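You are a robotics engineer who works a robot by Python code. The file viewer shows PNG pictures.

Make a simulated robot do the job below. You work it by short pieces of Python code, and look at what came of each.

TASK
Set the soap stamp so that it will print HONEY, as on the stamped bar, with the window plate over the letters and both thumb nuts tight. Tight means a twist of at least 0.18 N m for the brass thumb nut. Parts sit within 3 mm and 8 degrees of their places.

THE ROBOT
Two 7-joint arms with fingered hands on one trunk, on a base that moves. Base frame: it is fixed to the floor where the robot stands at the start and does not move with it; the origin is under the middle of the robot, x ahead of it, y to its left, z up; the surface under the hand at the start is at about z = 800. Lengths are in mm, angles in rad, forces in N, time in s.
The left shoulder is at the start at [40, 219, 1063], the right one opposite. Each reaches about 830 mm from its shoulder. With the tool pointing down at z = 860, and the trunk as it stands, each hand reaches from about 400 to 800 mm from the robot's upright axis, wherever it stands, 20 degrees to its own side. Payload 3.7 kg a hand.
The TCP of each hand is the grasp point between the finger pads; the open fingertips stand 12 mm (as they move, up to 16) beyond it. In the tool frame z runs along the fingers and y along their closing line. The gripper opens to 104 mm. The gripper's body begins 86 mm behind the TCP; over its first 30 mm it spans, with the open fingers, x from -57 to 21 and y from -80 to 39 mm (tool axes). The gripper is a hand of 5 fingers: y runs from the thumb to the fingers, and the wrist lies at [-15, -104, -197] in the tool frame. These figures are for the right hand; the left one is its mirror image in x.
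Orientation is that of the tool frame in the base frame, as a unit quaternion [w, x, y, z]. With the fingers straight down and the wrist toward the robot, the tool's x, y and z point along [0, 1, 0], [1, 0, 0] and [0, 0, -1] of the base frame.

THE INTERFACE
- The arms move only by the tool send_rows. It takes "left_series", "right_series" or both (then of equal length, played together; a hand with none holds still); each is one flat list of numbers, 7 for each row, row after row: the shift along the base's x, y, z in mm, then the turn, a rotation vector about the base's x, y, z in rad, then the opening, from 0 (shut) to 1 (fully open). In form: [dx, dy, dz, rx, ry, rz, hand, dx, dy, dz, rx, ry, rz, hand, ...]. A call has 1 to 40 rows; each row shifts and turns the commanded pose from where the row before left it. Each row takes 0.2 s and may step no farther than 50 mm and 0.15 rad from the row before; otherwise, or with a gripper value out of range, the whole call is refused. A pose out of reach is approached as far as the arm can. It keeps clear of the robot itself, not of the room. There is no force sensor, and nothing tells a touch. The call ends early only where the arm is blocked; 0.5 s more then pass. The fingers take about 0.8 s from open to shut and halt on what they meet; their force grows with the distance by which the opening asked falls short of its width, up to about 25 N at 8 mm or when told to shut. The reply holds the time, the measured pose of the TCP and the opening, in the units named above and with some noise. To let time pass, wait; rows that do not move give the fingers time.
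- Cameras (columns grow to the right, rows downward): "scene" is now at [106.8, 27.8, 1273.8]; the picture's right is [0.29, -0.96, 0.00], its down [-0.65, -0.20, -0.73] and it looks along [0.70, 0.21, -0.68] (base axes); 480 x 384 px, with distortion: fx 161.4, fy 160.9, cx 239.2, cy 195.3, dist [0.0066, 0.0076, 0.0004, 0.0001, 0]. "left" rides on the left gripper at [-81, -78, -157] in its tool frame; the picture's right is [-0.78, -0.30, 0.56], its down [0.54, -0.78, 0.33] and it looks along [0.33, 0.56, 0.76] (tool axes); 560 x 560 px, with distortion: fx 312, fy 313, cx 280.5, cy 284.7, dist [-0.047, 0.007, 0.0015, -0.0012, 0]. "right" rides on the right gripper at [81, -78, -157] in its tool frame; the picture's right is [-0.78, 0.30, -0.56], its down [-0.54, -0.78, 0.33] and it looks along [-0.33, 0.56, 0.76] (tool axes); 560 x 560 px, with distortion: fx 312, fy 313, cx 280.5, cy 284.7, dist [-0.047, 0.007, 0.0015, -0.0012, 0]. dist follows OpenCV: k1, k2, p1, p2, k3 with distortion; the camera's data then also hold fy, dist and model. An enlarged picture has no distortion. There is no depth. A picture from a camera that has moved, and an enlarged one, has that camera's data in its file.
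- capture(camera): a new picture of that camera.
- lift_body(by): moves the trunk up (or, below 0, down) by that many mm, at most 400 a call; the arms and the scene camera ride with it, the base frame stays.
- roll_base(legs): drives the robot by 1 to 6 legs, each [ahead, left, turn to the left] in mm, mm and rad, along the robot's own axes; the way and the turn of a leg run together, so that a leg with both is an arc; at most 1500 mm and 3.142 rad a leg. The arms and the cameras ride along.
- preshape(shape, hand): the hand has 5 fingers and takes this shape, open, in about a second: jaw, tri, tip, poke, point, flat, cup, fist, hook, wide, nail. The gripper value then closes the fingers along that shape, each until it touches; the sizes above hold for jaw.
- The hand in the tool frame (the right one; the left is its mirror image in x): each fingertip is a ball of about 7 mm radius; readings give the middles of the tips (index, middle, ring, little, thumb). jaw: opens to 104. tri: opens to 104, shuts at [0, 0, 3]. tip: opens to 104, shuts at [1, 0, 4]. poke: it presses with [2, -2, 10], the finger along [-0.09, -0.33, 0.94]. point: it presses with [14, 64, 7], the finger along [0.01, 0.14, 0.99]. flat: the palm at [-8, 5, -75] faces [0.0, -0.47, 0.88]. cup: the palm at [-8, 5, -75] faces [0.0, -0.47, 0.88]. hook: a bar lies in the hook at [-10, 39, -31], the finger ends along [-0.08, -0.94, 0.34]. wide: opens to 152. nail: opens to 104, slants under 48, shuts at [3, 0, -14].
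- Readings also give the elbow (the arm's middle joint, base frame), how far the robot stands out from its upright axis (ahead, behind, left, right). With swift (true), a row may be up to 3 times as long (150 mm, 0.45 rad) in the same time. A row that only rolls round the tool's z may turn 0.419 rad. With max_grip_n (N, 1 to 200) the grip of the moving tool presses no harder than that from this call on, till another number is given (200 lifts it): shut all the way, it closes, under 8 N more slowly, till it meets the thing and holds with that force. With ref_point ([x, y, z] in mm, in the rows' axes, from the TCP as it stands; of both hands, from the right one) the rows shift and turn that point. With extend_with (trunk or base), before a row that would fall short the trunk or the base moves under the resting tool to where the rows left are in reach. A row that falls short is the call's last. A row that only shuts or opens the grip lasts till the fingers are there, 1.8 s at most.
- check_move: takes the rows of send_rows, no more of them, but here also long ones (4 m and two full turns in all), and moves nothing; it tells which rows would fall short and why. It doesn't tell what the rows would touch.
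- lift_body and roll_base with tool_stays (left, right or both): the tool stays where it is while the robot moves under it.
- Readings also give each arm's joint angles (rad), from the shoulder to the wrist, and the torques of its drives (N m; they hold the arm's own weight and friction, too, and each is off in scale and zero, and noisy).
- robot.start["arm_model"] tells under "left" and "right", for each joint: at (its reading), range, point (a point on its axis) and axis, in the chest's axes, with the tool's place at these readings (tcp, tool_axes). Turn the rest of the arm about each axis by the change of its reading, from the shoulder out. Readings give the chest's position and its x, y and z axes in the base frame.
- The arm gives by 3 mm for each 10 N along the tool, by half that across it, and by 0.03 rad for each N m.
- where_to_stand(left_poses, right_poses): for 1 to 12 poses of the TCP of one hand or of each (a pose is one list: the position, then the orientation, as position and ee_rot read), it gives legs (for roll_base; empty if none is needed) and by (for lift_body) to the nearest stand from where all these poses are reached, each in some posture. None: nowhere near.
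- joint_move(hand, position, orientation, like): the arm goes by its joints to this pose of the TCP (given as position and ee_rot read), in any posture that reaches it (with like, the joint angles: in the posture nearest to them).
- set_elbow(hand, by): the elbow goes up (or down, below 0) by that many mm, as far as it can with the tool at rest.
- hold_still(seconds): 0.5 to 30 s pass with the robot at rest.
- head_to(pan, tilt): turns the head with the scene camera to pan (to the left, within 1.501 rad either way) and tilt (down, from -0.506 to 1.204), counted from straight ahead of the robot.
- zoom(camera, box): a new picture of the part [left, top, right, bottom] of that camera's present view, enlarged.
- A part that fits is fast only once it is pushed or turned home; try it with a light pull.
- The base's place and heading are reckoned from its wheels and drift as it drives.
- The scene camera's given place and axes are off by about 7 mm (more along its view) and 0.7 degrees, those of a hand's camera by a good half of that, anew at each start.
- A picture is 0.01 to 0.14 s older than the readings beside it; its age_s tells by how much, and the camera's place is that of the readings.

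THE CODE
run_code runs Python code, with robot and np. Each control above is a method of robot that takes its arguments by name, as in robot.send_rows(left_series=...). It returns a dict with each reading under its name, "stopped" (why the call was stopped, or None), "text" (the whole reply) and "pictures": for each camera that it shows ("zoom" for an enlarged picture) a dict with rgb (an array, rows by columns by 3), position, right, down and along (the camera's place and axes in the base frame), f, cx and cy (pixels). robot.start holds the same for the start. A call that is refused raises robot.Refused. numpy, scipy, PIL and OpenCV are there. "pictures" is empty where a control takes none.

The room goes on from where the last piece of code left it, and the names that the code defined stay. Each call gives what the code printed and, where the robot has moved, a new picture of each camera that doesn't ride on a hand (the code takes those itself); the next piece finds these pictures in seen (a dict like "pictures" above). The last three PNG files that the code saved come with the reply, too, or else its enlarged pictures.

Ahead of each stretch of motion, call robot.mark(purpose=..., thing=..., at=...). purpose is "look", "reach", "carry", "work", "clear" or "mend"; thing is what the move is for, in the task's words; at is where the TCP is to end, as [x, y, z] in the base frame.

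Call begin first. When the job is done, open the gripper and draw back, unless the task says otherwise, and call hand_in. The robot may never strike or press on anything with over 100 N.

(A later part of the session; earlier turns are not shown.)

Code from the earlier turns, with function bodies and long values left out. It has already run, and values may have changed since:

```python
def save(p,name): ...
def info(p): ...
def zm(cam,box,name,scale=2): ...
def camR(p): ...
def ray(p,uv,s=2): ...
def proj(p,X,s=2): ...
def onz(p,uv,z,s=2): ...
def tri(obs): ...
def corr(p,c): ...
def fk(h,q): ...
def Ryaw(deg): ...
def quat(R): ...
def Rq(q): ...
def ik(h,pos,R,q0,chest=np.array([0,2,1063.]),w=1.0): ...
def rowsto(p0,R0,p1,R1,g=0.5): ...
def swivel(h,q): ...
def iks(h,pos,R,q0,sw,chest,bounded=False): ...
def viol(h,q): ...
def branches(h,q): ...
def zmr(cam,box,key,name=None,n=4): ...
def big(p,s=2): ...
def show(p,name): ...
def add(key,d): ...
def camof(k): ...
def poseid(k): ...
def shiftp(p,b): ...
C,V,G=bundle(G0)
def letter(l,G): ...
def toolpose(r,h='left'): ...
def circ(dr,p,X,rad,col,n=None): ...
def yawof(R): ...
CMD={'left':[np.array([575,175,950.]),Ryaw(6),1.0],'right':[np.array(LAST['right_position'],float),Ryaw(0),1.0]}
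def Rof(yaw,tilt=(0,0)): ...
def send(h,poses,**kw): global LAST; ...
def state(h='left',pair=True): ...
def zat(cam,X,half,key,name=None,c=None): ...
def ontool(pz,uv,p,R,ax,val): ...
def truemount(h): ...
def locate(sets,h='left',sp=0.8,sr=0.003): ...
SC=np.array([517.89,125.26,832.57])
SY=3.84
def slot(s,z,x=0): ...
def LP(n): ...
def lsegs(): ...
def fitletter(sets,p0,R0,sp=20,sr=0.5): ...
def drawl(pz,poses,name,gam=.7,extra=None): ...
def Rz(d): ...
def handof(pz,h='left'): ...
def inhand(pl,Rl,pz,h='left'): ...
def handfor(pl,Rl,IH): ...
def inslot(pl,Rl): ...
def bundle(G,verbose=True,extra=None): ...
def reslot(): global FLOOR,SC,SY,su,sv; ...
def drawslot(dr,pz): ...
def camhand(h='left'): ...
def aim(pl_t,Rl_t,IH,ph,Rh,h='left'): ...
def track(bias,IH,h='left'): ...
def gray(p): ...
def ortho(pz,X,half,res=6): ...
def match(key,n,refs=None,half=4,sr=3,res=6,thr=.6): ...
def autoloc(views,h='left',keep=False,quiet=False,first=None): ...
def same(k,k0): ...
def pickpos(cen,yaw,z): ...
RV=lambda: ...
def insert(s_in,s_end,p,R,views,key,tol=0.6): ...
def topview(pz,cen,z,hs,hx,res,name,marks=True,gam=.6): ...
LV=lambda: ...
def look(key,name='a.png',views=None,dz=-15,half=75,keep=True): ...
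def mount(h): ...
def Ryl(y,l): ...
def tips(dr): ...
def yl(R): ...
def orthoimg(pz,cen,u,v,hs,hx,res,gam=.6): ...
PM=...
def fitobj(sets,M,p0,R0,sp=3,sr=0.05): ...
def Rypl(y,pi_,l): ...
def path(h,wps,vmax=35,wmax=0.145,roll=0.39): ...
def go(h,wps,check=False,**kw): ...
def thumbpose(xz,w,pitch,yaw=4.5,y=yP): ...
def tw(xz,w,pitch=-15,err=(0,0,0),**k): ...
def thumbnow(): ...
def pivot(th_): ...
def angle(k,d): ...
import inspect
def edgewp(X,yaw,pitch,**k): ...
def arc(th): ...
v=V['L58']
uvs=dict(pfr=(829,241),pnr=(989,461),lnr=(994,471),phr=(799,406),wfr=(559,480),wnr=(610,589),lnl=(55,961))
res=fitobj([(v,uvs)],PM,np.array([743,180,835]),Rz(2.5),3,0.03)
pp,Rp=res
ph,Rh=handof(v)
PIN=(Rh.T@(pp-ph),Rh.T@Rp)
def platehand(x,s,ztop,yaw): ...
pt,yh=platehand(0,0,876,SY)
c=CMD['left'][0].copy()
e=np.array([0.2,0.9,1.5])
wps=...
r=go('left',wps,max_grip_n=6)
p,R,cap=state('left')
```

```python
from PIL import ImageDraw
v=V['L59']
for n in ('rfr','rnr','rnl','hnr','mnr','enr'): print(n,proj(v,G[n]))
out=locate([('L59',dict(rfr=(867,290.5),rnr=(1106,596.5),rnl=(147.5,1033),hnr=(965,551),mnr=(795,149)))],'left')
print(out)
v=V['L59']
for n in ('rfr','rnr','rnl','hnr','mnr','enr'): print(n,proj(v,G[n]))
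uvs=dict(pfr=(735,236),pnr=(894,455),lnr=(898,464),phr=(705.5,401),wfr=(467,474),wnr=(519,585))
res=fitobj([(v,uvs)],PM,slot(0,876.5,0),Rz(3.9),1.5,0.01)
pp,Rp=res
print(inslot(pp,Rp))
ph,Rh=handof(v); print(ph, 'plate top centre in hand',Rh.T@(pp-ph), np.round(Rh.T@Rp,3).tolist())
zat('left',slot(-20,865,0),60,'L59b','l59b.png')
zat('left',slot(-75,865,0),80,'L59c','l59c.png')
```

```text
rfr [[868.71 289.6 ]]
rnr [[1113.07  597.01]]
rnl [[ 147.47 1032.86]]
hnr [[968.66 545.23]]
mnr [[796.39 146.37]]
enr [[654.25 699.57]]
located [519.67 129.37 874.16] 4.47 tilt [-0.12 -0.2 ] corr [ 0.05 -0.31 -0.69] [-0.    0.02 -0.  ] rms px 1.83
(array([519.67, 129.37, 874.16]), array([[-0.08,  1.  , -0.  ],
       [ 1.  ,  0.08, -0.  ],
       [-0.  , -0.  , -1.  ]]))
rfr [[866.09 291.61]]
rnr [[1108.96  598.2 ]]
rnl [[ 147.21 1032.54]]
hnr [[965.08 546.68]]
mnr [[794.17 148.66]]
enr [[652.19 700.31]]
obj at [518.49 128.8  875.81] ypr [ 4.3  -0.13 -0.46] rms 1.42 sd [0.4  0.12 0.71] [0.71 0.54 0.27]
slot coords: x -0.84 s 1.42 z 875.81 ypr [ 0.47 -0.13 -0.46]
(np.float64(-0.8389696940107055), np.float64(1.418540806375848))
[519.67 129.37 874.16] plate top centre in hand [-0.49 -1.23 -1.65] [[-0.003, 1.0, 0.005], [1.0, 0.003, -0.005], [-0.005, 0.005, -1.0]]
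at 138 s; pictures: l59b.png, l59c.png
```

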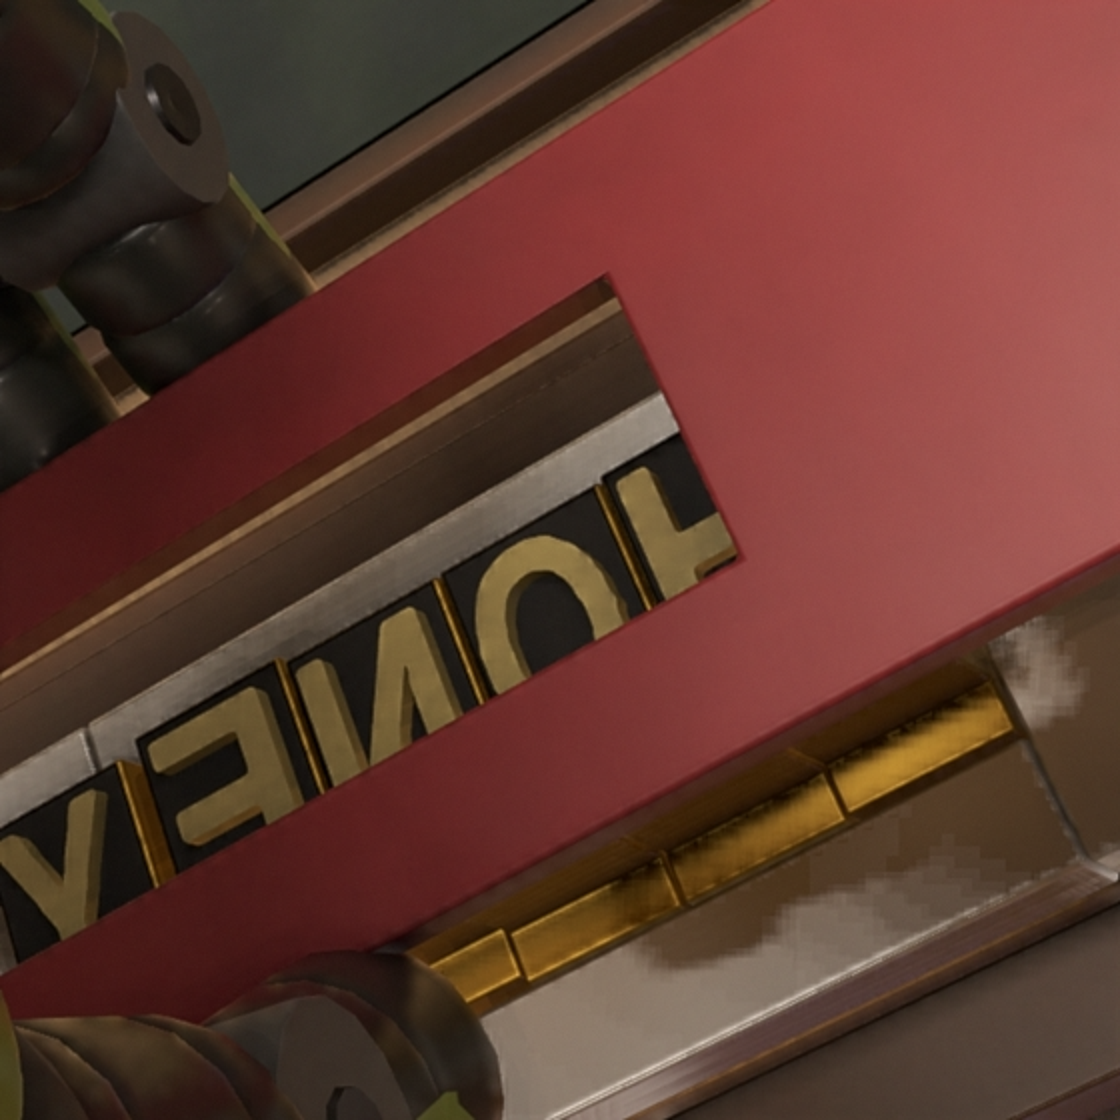

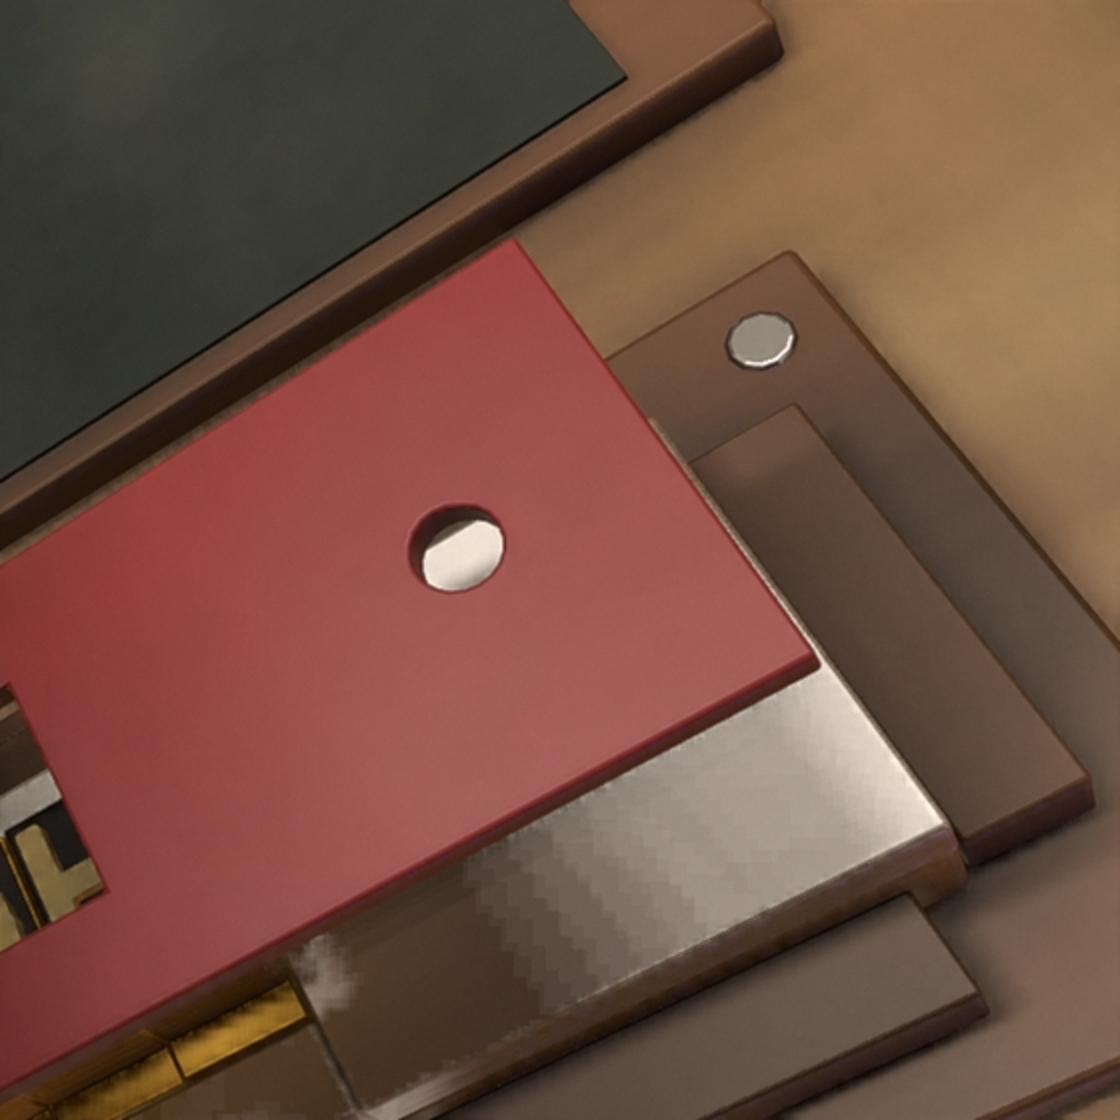

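```python
ph,Rh=handof(V['L59'])
for n in uvs: print(n,uvs[n],proj(V['L59'],ph+Rh@(PIN[0]+PIN[1]@np.array(PM[n]))))
print(inslot(ph+Rh@PIN[0],Rh@PIN[1]))
c=CMD['left'][0].copy()
d=slot(0,0,0.7)-slot(1.3,0,0)
r=go('left',[dict(p=c+d+np.array([0,0,-14.5]),yaw=4.05,n=3),dict(n=1)])
print(r['left_gripper_width'])
p,R,cap=state('left')
zat('left',slot(-35,850,0),150,'L60','l60.png')
zat('left',slot(-15,857,0),60,'L60b','l60b.png')
zat('right',slot(-40,850,0),47,'R60','r60.png')
```

```text
pfr (735, 236) [[736.36 241.32]]
pnr (894, 455) [[895.1  457.91]]
lnr (898, 464) [[899.18 467.58]]
phr (705.5, 401) [[704.22 400.37]]
wfr (467, 474) [[465.53 472.81]]
wnr (519, 585) [[516.14 581.87]]
slot coords: x -0.62 s 1.47 z 877.06 ypr [0.17 0.15 0.58]
(np.float64(-0.6215136629962459), np.float64(1.4667658184887813))
28.6
left t 139.7 cmd [520.98 125.81 857.09] 4.05 | cam-derived [519.49 128.12 859.2 ] 3.89 tilt [-0.25 -0.19] | read [519.7, 128.1, 857.7] w 28.6 tips [-9.2, 20.7, 4.1] [-0.4, -20.4, 3.8]
at 140 s; pictures: scene, l60.png, l60b.png, r60.png
```

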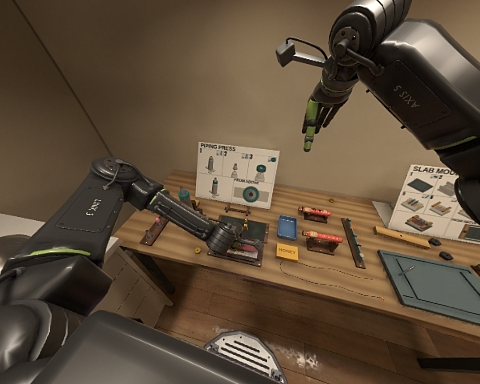

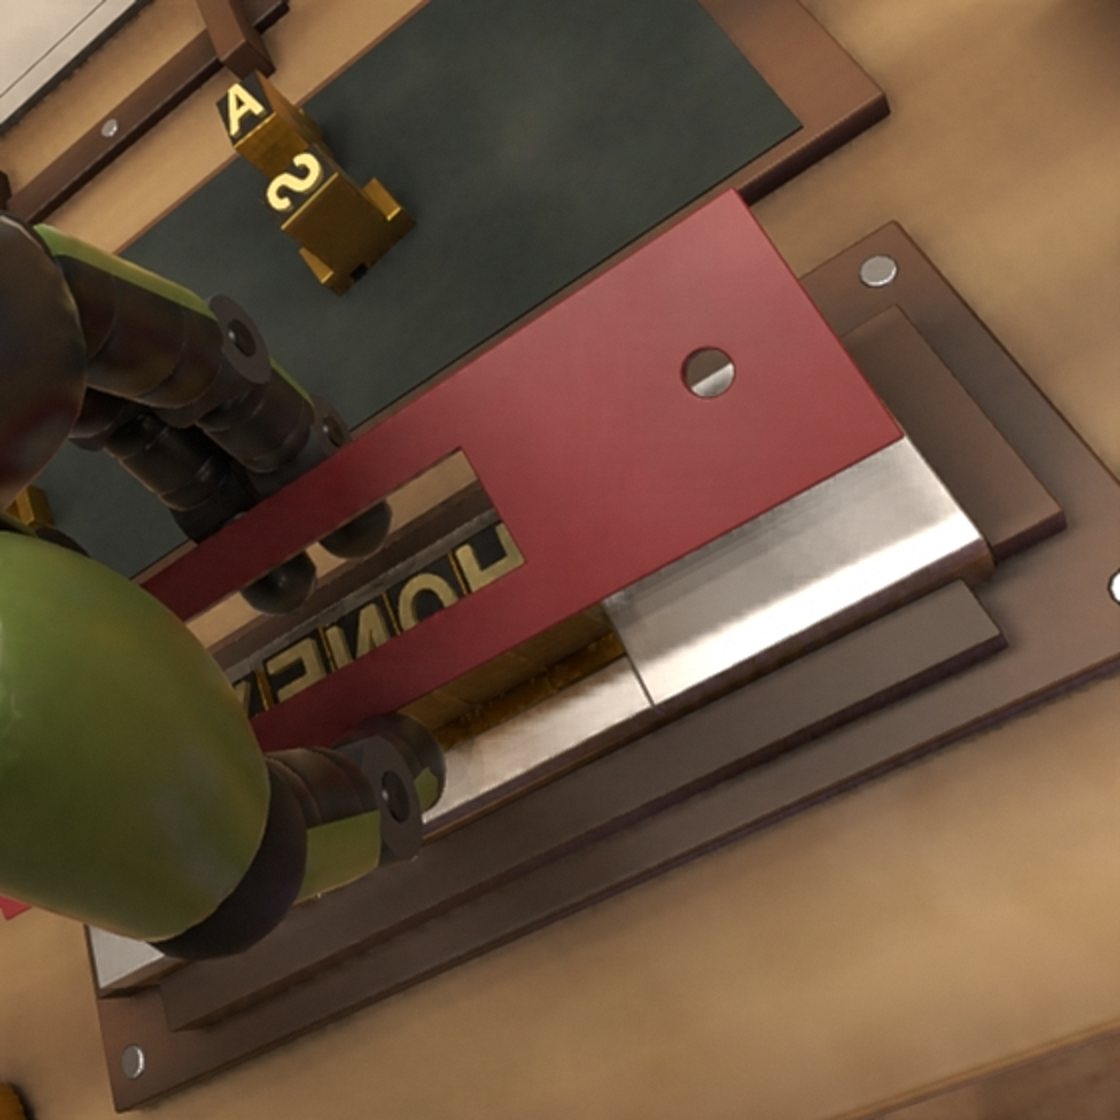

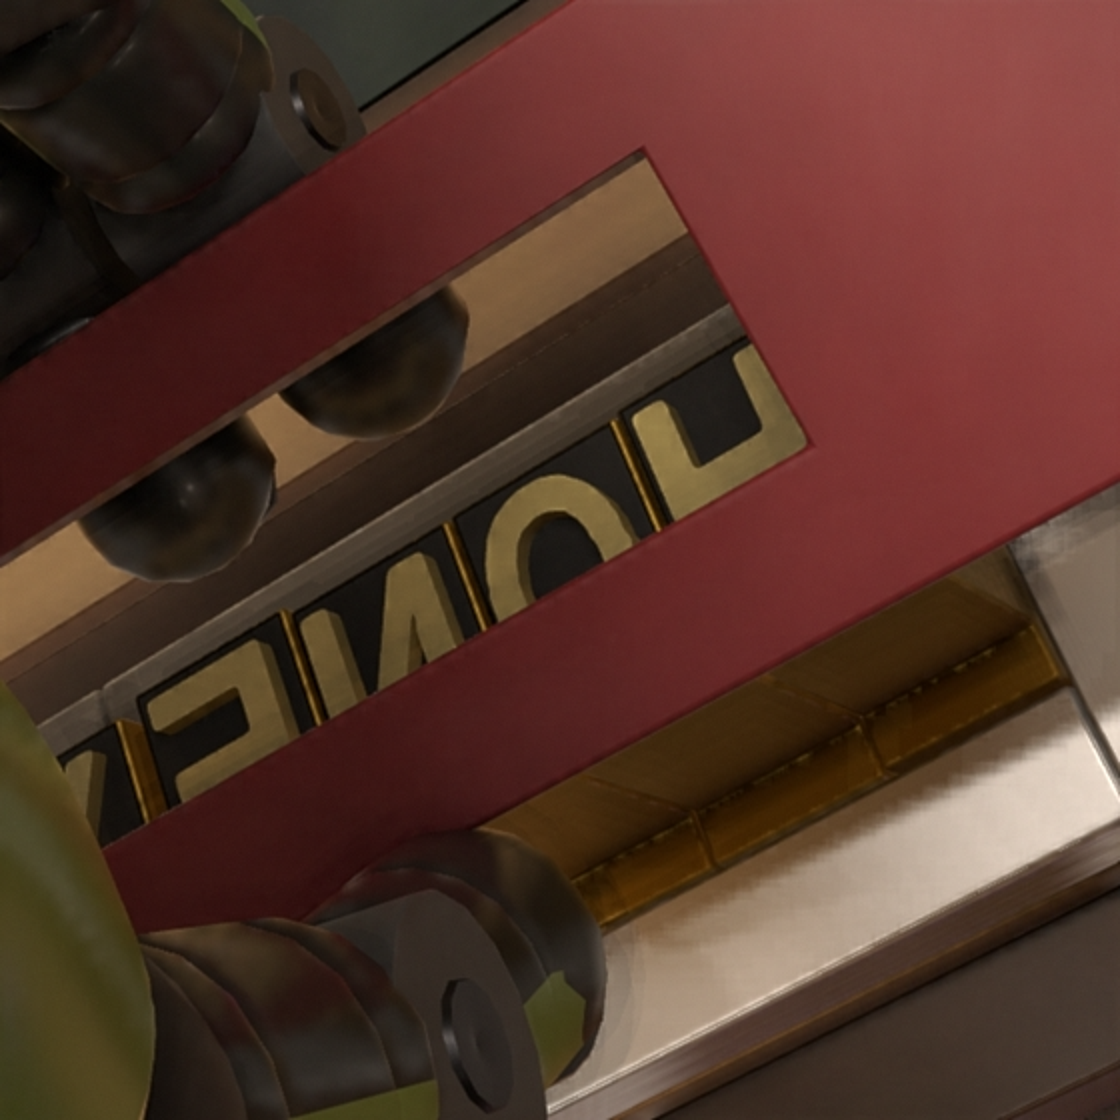

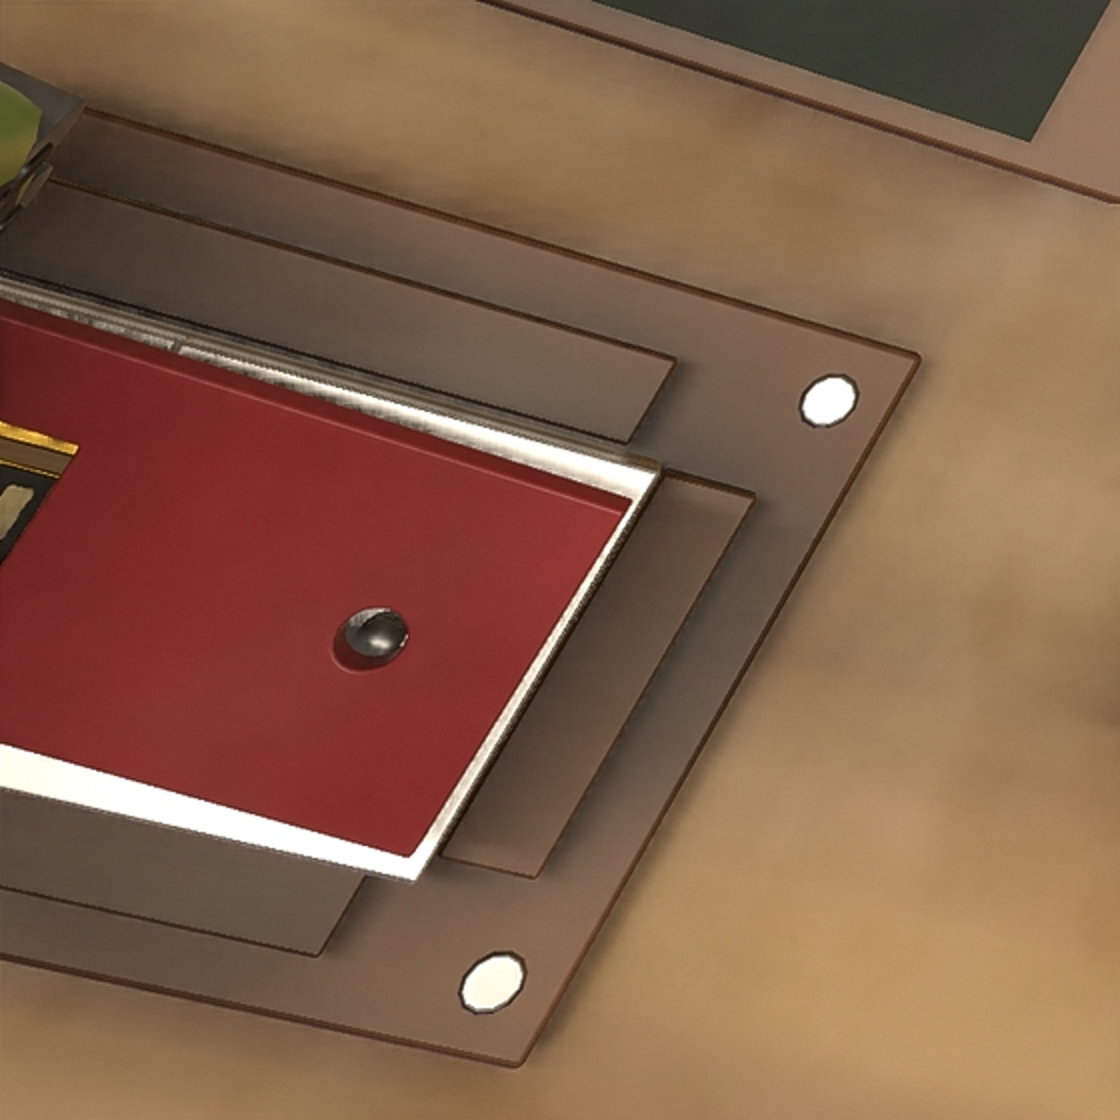

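```python
v=V['L60']
out=locate([('L60',dict(rfr=(878,270.5),rnl=(133,1061),mnr=(803,127),enr=(650,704)))],'left')
v=V['L60']
uvs=dict(pfr=(731,186),pnr=(901,434),phr=(708,372),wfr=(462,447),wnr=(526,563),lnl=(7,919))
from scipy.spatial.transform import Rotation as Rot
Rg=Rz(3.9)@Rot.from_euler('y',-20,degrees=True).as_matrix()
res=fitobj([(v,uvs)],PM,slot(0,868,0),Rg,5,0.2)
pp,Rp=res
print(inslot(pp,Rp))
ph,Rh=handof(v); print(ph, 'plate top centre in hand',Rh.T@(pp-ph), np.round(Rh.T@Rp,3).tolist())
def toslot(X): 
    d=np.asarray(X)-SC; return np.array([d@Rz(SY)[:,0],d@Rz(SY)[:,1],X[2]])
for nm,q in dict(near_bot=(-19.95,0,-4),far_bot=(19.95,0,-4),wn_bot=(-9.85,0,-4),wf_bot=(10.15,0,-4),wn_top=(-9.85,0,0),wf_top=(10.15,0,0),hr=(0.35,-72.2,-4),hl=(0.35,72.2,-4)).items(): print(nm,toslot(pp+Rp@np.array(q)))
for t in r['left_fingertips']: print(toslot(ph+Rh@np.array(t)))
print(robot.capture(camera='left')['text'][:600])
```

```text
located [519.99 128.01 858.98] 3.96 tilt [-0.16 -0.19] corr [ 0.23 -0.26  0.36] [ 0.04 -0.06 -0.09] rms px 1.16
obj at [523.44 128.   868.88] ypr [  3.43 -28.77  -0.47] rms 2.08 sd [0.46 0.13 0.68] [0.62 3.22 0.28]
slot coords: x 4.05 s 0.29 z 868.88 ypr [ -0.4  -28.77  -0.47]
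(np.float64(4.052330529547363), np.float64(0.29011420366912494))
[519.99 128.01 858.98] plate top centre in hand [-0.28  3.42 -9.91] [[-0.01, 1.0, 0.01], [0.875, 0.013, -0.484], [-0.484, 0.004, -0.875]]
near_bot [-11.51   0.37 855.77]
far_bot [ 23.46   0.12 874.98]
wn_bot [ -2.66   0.3  860.63]
wf_bot [ 14.87   0.18 870.26]
wn_top [ -4.58   0.35 864.14]
wf_top [ 12.95   0.23 873.77]
hr [  5.5  -71.95 866.06]
hl [  7.07  72.44 865.03]
[ 21.31  -8.63 854.84]
[ 18.97   9.87 856.19]
[ -3.45  25.43 923.91]
[ -5.47  37.74 928.98]
[-19.81   0.07 855.24]
taken
at 140 s; pictures: none, as the robot has not moved
```

```python
robot.mark(purpose='mend',thing='window plate tilted in the hand',at=[521.9,125.9,849.0])
c=CMD['left'][0].copy()
wps=[dict(p=c+np.array([0,0,-2.6]),n=1),dict(p=c+np.array([1,0.05,-3.6]),g=32.5/104,n=1),dict(p=c+np.array([1,0.05,-8.0]),n=3),dict(n=1)]
r=go('left',wps,max_grip_n=3)
print(r['left_gripper_width'],r['left_fingertips'])
p,R,cap=state('left')
zat('left',slot(-40,845,0),160,'L61','l61.png')
zat('left',slot(-15,857,0),60,'L61b','l61b.png')
zat('right',slot(-40,850,0),47,'R61','r61.png',c=None)
```

```text
30.8 [[-9.2, 20.7, 4.1], [9.6, 21.0, 3.1], [24.7, -4.2, -65.0], [37.0, -6.2, -70.1], [0.1, -21.2, 3.0]]
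left t 141.0 cmd [521.98 125.86 849.09] 4.05 | cam-derived [521.06 127.8  849.37] 3.9 tilt [-0.23 -0.16] | read [519.9, 126.3, 850.7] w 30.8 tips [-9.2, 20.7, 4.1] [0.1, -21.2, 3.0]
at 141 s; pictures: scene, l61.png, l61b.png, r61.png
```

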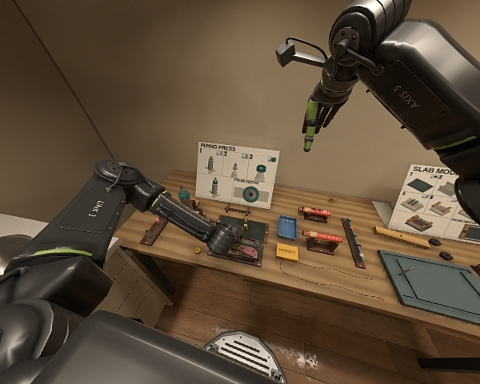

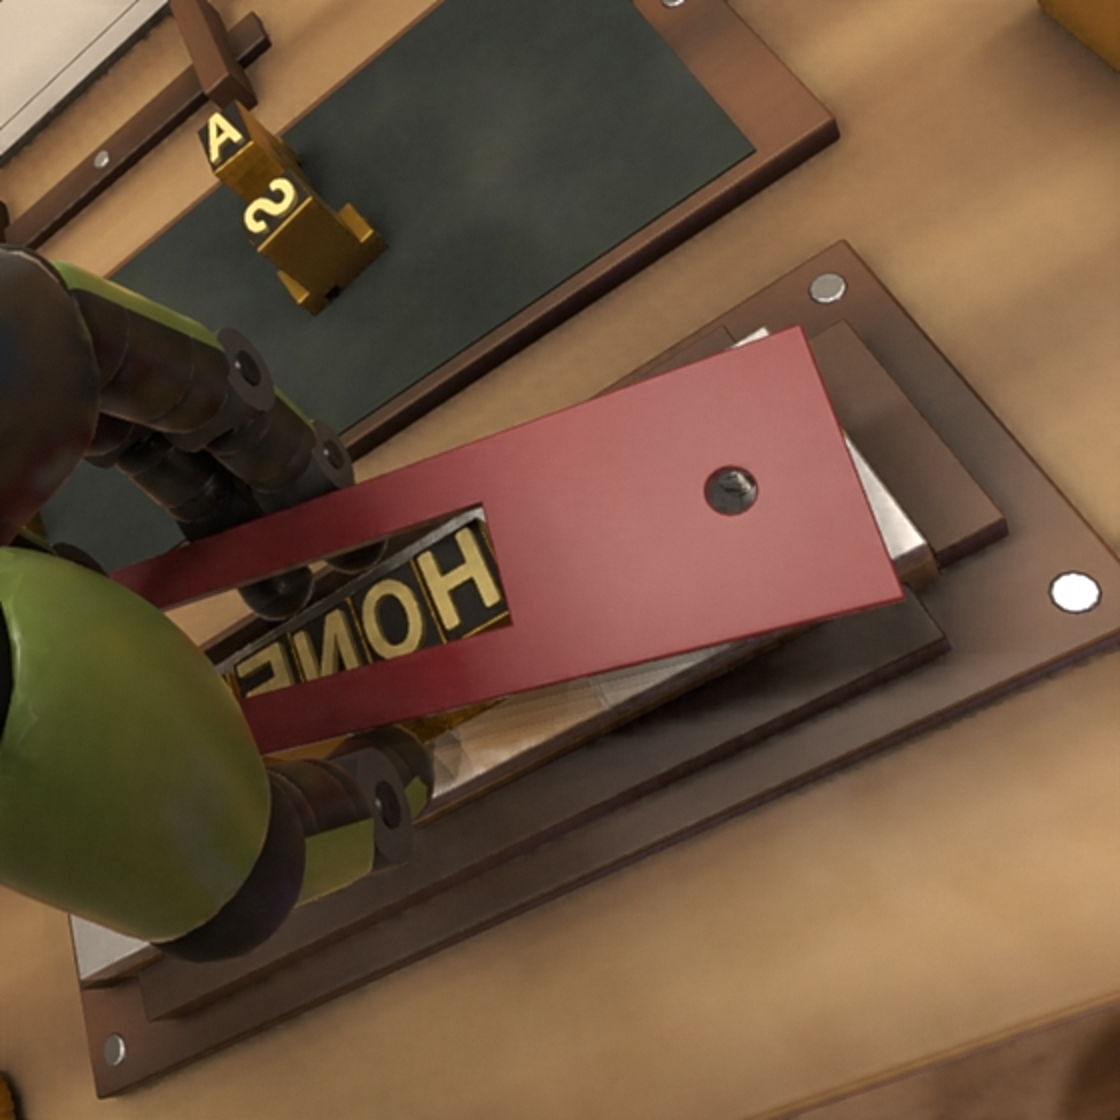

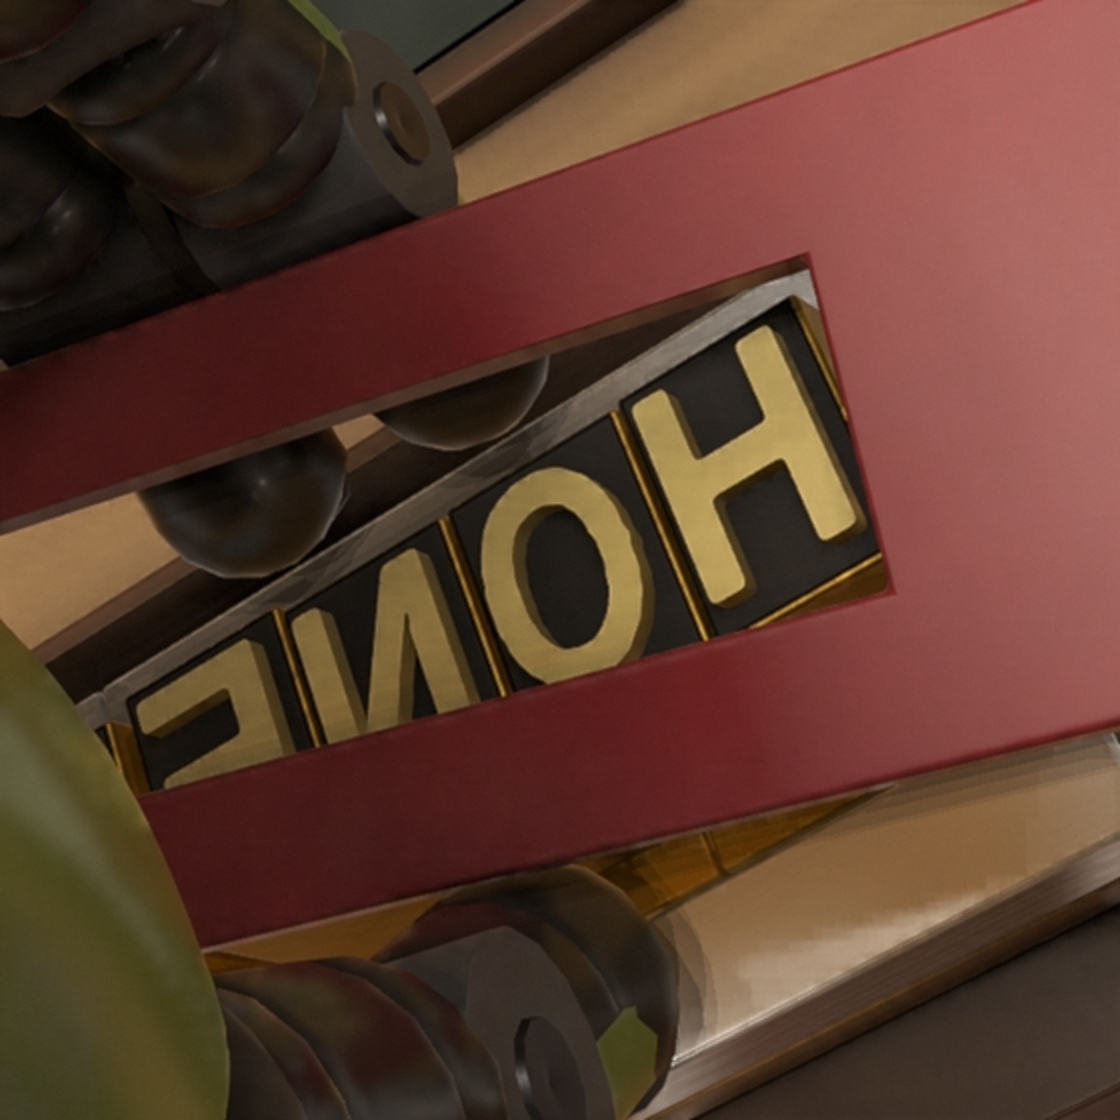

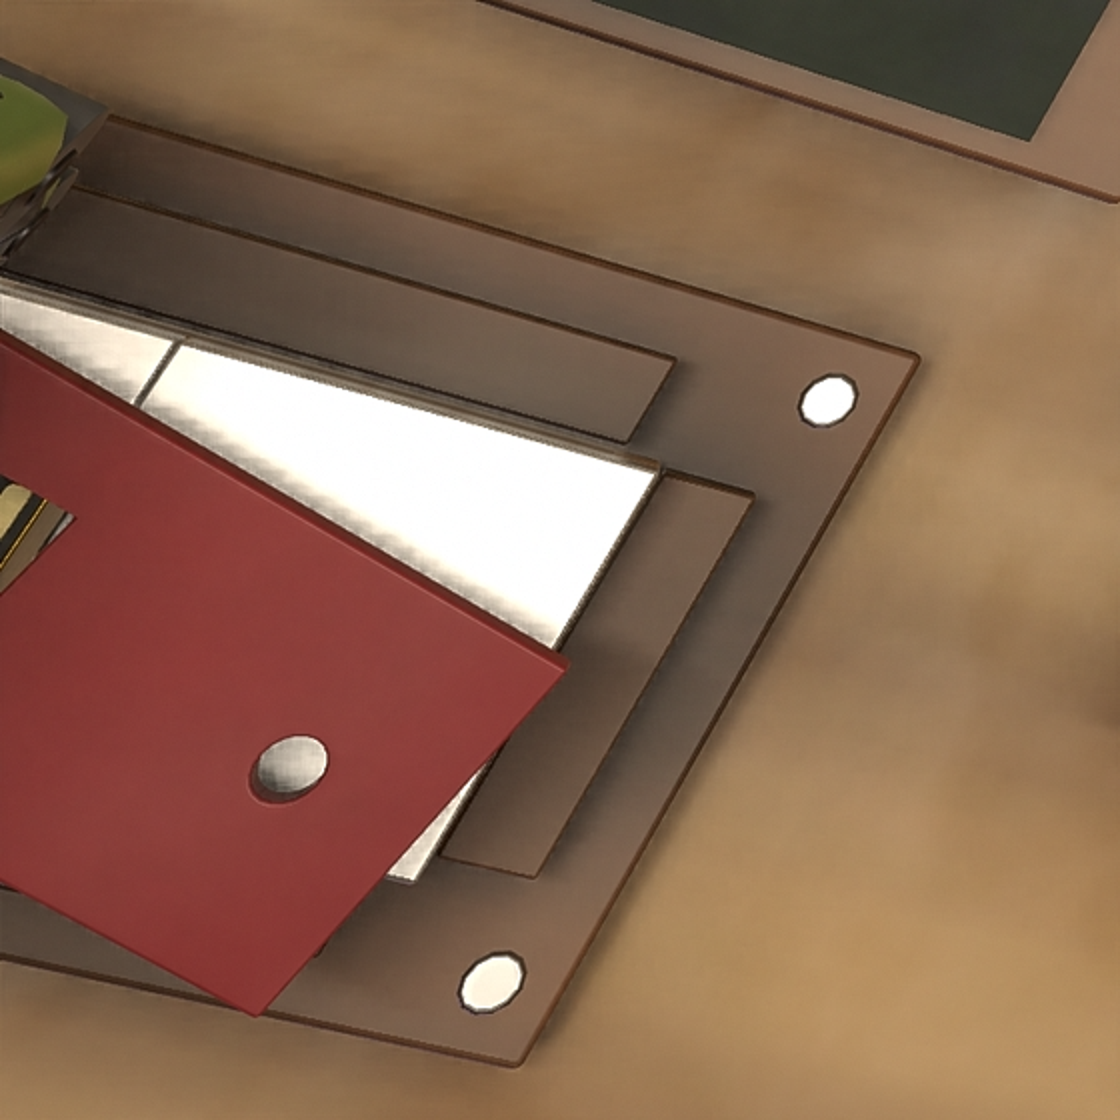

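```python
out=locate([('L61',dict(rfr=(828,287),rnr=(1075,592),rnl=(114.5,1049.5),mnr=(754,150)))],'left')
v=V['L61']
uvs=dict(pfr=(800,324),pnr=(904,597),phr=(731,490),wfr=(484,501),wnr=(513,626))
same('L61b','L61')
Rg=Rz(-8)@Rot.from_euler('y',-18,degrees=True).as_matrix()
# register right camera view on the rivets, too
print({n:proj(V['R61'],G[n]) for n in ('rfr','rnr','hnr','hfr')})
out=locate([('R61',dict(rfr=(828.5,400),rnr=(492.5,982.5),hfr=(660,467),hnr=(414,879),efr=(181,343)))],'right',sp=3,sr=0.01)
res=fitobj([(v,uvs),(V['L61b'],dict(wfr=(808,253),wnr=(894,592))),(V['R61'],dict(pfr=(563,668),pnr=(257,1016),phr=(288,769),wfr=(76,517)))],PM,slot(0,866,0),Rg,5,0.2)
pp,Rp=res
print(inslot(pp,Rp))
ph,Rh=handof(v); print(ph, 'plate top centre in hand',Rh.T@(pp-ph), np.round(Rh.T@Rp,3).tolist())
for y in (-88,-36,-9,0,9,36,88):
  print(y,[np.round(toslot(pp+Rp@np.array([x,y,-4])),1).tolist() for x in (-19.95,-9.85,10.15,19.95)])
for t in r['left_fingertips']: print(toslot(ph+Rh@np.array(t)))
```

```text
located [520.58 127.11 850.11] 3.83 tilt [-0.23 -0.2 ] corr [ 0.1  -0.05 -1.1 ] [0.04 0.05 0.03] rms px 0.91
{'rfr': array([[811.33, 398.35]]), 'rnr': array([[474.29, 982.04]]), 'hnr': array([[400.74, 876.27]]), 'hfr': array([[640.35, 470.53]])}
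located [ 658.56  -31.38 1254.59] 0.06 tilt [-0.31 -0.01] corr [-0.82 -0.52  1.05] [-0.07 -0.15  0.04] rms px 2.79
obj at [524.05 126.38 861.3 ] ypr [ -9.86 -10.01   2.18] rms 1.54 sd [0.18 0.08 0.5 ] [0.52 0.95 0.18]
slot coords: x 4.55 s -1.37 z 861.30 ypr [-13.68 -10.01   2.18]
(np.float64(4.545068030772998), np.float64(-1.372583691880572))
[520.58 127.11 850.11] plate top centre in hand [ -1.     3.36 -11.2 ] [[-0.234, 0.972, 0.001], [0.956, 0.23, -0.182], [-0.177, -0.042, -0.983]]
-88 [[-34.1, -82.3, 850.6], [-24.4, -84.7, 852.4], [-5.3, -89.3, 855.8], [4.1, -91.6, 857.5]]
-36 [[-22.1, -31.8, 852.5], [-12.4, -34.1, 854.3], [6.7, -38.8, 857.8], [16.1, -41.0, 859.5]]
-9 [[-15.9, -5.5, 853.6], [-6.2, -7.8, 855.3], [12.9, -12.5, 858.8], [22.3, -14.8, 860.5]]
0 [[-13.8, 3.3, 853.9], [-4.2, 0.9, 855.7], [15.0, -3.8, 859.1], [24.3, -6.0, 860.8]]
9 [[-11.8, 12.0, 854.2], [-2.1, 9.7, 856.0], [17.0, 5.0, 859.5], [26.4, 2.7, 861.2]]
36 [[-5.6, 38.3, 855.2], [4.1, 35.9, 857.0], [23.2, 31.3, 860.5], [32.6, 29.0, 862.2]]
88 [[6.4, 88.8, 857.2], [16.1, 86.5, 859.0], [35.2, 81.8, 862.4], [44.6, 79.5, 864.1]]
[ 21.82  -9.61 845.95]
[ 22.12   9.19 846.89]
[ -2.79  24.5  915.05]
[ -4.77  36.81 920.12]
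[-20.07  -0.32 847.2 ]
at 141 s; pictures: none, as the robot has not moved
```

```python
def rayhand(v,uv,ztool):
    ph,Rh=handof(v)
    X=onz(v,uv,ph[2]-ztool); return Rh.T@(X-ph)
for k,b in (('L60b',[(375,345),(178,485),(505,930)]),('L61b',[(462,355),(245,478),(572,968)])):
    print(k,[np.round(rayhand(V[k],uv,3.7),1).tolist() for uv in b])
print('L57',[np.round(rayhand(V['L57'],uv,3.7),1).tolist() for uv in [(388,462),(312,512),(480,835)]])
c=robot.capture(camera='left')
print(c.keys())
zat('left',slot(0,857,0),75,'L61c','l61c.png')
zat('scene',slot(0,850,0),32,'S61','s61.png')
zat('right',slot(20,850,0),60,'R61b','r61b.png')
```

```text
L60b [[-8.5, 21.2, 3.6], [9.6, 20.2, 3.6], [-2.6, -19.2, 3.8]]
L61b [[-9.2, 20.7, 3.6], [9.8, 21.7, 3.6], [-1.4, -20.5, 3.8]]
L57 [[-7.8, 33.4, 3.8], [10.5, 33.5, 3.8], [-0.4, -32.9, 3.6]]
dict_keys(['stopped', 'text', 'taken', 'pictures'])
at 141 s; pictures: l61c.png, s61.png, r61b.png
```

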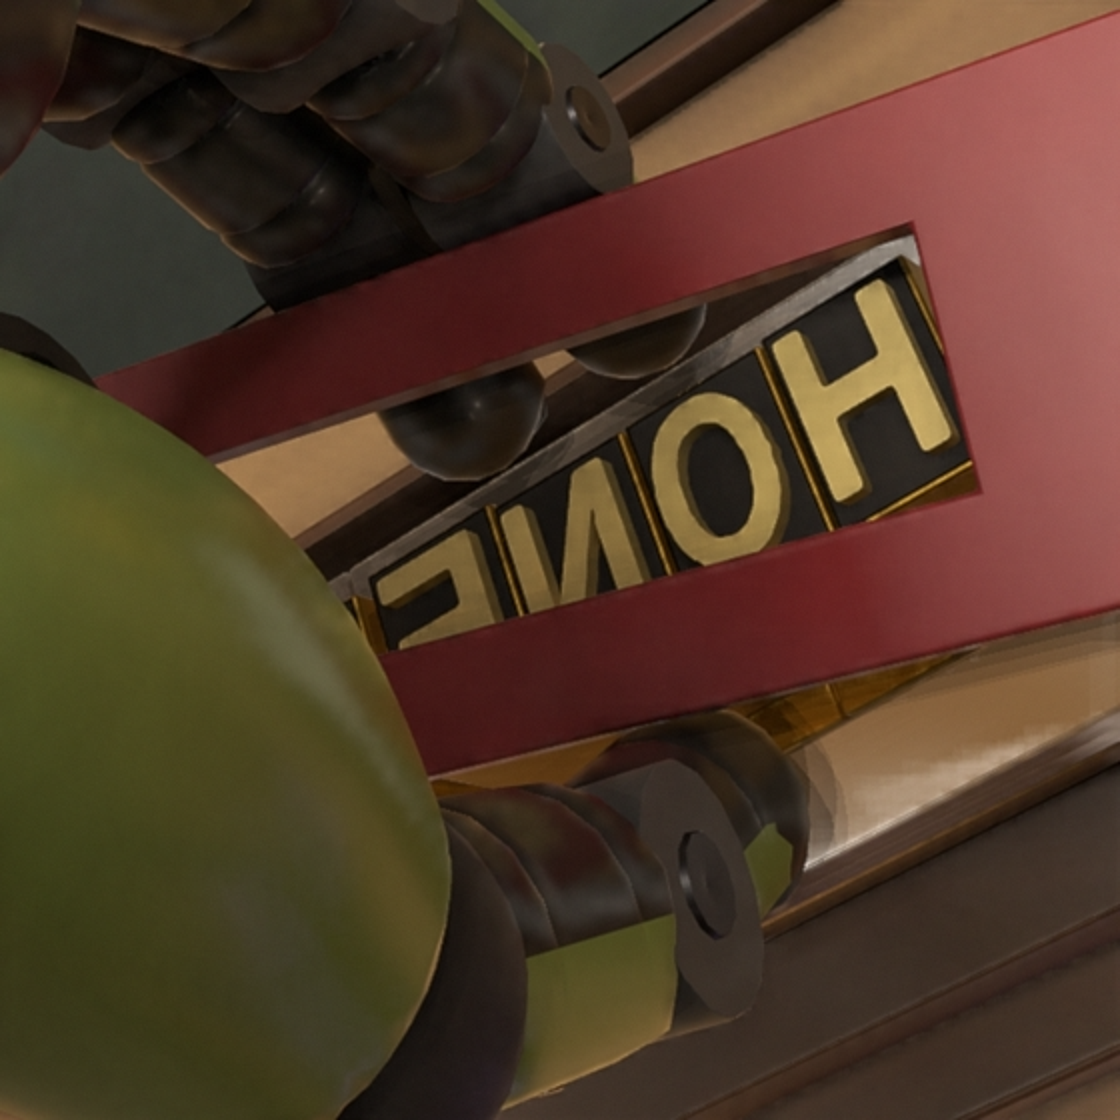

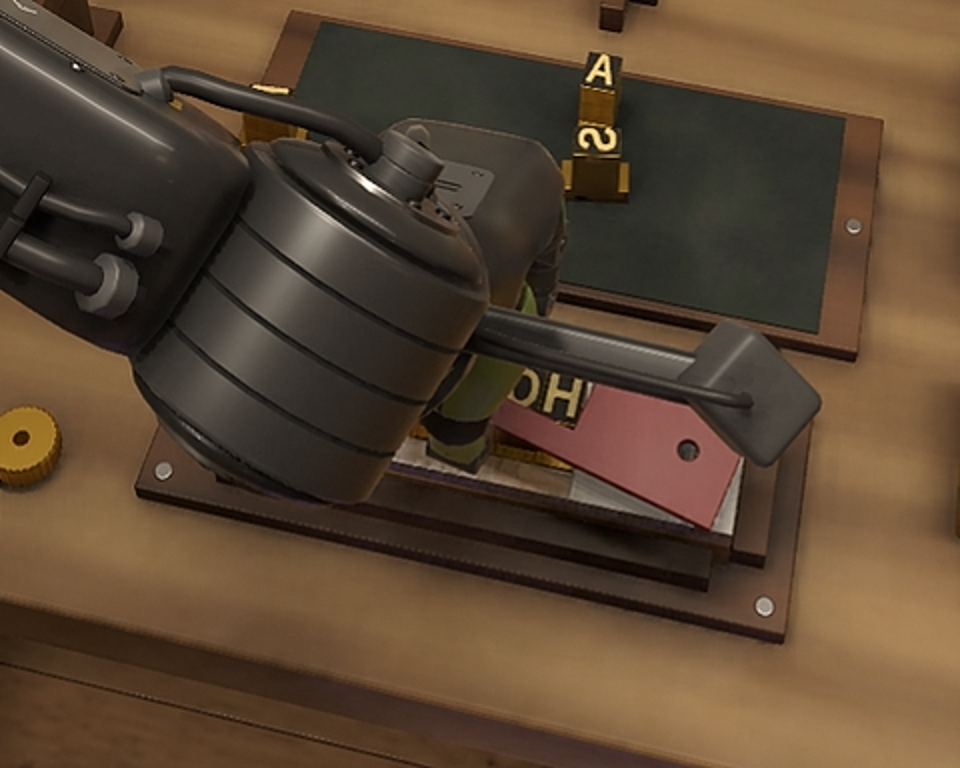

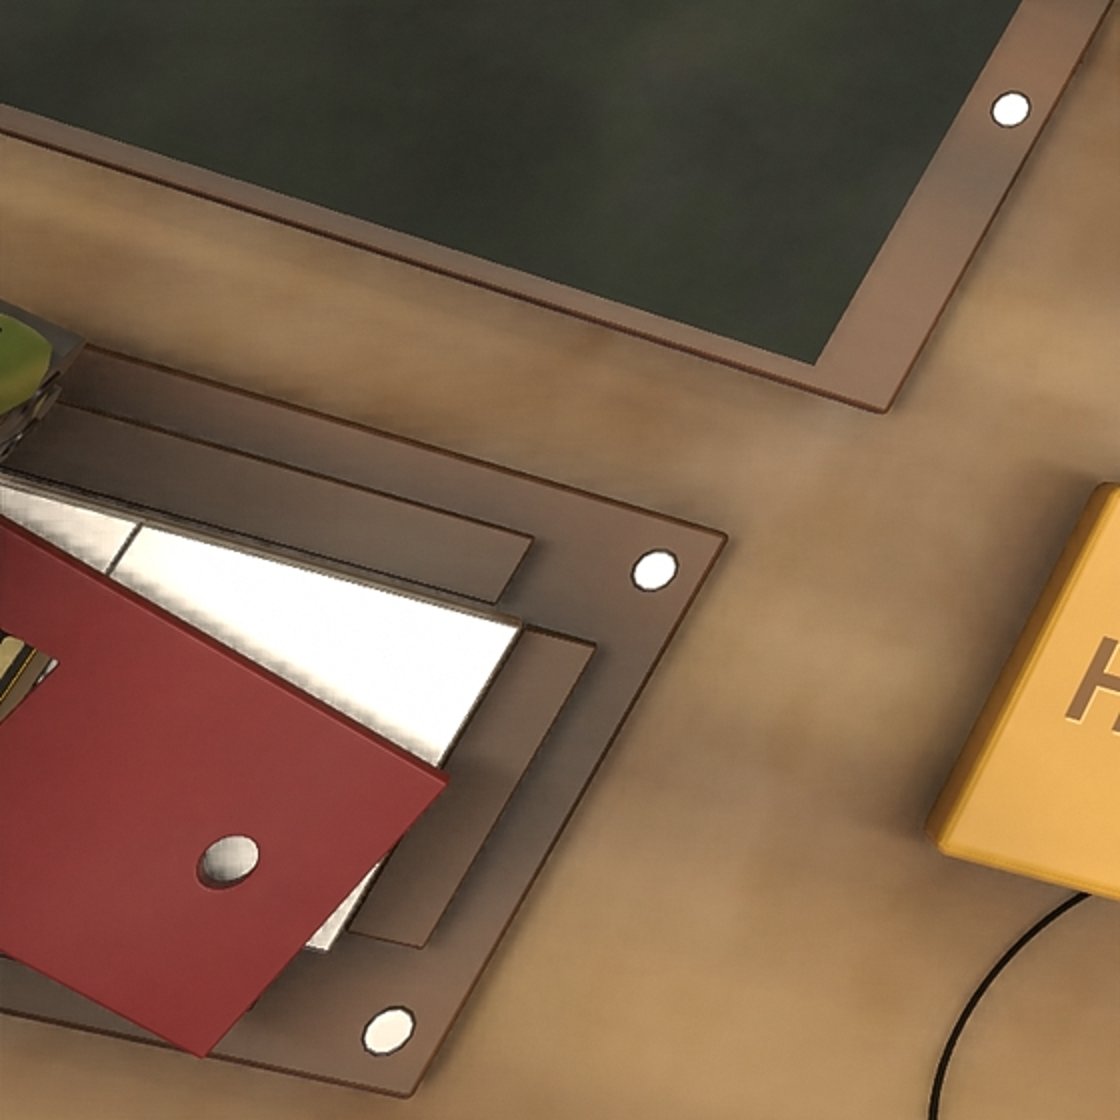

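```python
same('L61c','L61')
def rayplane(v,uv,xt):
    ph,Rh=handof(v)
    o=Rh.T@(v['position']-ph); X=Rh.T@(onz(v,uv,800)-ph); d=X-o
    return o+d*(xt-o[0])/d[0]
for k,dip,pip,tj,tip in (('L57',(370,380),(283,300),(472,864),31.2),('L58',(384,410),(294,321),(460,825),24.0),('L60',(333,430),(237,337),(396,795),20.7),('L61',(331,458),(245,369),(386,803),20.7)):
    for xt in (-16.5,):
        a=rayplane(V[k],dip,xt); b=rayplane(V[k],pip,xt-0.5); t=rayplane(V[k],tj,-10)
        print(k,'DIP',a,'PIP',b,'slant',np.degrees(np.arctan2(a[1]-tip,3.7-a[2])),'len',np.hypot(a[1]-tip,3.7-a[2]),'thumb IP',t)
ph,Rh=handof(V['L61'])
for y in (-15,-9,0,3,9,15): print(y,[np.round(Rh.T@(pp+Rp@np.array([x,y,z])-ph),1).tolist() for x,z in ((19.95,-4),(19.95,0),(-19.95,-4))])
```

```text
L57 DIP [-16.5   39.8  -10.82] PIP [-17.    45.5  -33.49] slant 30.637794021790935 len 16.872416852651693 thumb IP [-10.   -42.22 -21.09]
L58 DIP [-16.5   32.74 -10.84] PIP [-17.    40.79 -33.07] slant 31.004088426858377 len 16.968055393882405 thumb IP [-10.   -37.32 -21.39]
L60 DIP [-16.5   31.01  -9.79] PIP [-17.    39.21 -33.66] slant 37.39161309605303 len 16.98300372558188 thumb IP [-10.   -31.82 -19.44]
L61 DIP [-16.5   29.16 -10.65] PIP [-17.    38.74 -32.7 ] slant 30.520981847707752 len 16.658218736716965 thumb IP [-10.   -33.53 -21.51]
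-15 [[-20.3, 19.7, -10.2], [-20.2, 19.0, -14.1], [-10.9, -18.4, -3.1]]
-9 [[-14.4, 21.1, -10.4], [-14.4, 20.4, -14.4], [-5.1, -17.1, -3.4]]
0 [[-5.7, 23.2, -10.8], [-5.7, 22.4, -14.7], [3.7, -15.0, -3.7]]
3 [[-2.8, 23.8, -10.9], [-2.7, 23.1, -14.9], [6.6, -14.3, -3.9]]
9 [[3.1, 25.2, -11.2], [3.1, 24.5, -15.1], [12.4, -12.9, -4.1]]
15 [[8.9, 26.6, -11.4], [8.9, 25.9, -15.4], [18.2, -11.5, -4.4]]
at 141 s; pictures: none, as the robot has not moved
```

```python
c=CMD['left'][0].copy()
d=slot(1.0,0,0)-slot(0,0,4.2)
r=go('left',[dict(p=c+d+np.array([0,0,1.0]),n=3),dict(n=1)])
print(r['left_gripper_width'],r['left_fingertips'])
p,R,cap=state('left')
zat('left',slot(-40,845,0),160,'L62','l62.png')
zat('right',slot(-40,850,0),47,'R62','r62.png',c=None)
```

```text
32.8 [[-8.0, 21.3, 2.8], [9.6, 21.0, 3.1], [24.7, -4.2, -65.0], [37.0, -6.2, -70.1], [0.1, -21.2, 3.0]]
left t 142.0 cmd [517.72 126.58 850.09] 4.05 | cam-derived [517.19 127.89 852.59] 3.94 tilt [-0.19 -0.11] | read [517.9, 126.9, 851.3] w 32.8 tips [-8.0, 21.3, 2.8] [0.1, -21.2, 3.0]
at 142 s; pictures: scene, l62.png, r62.png
```

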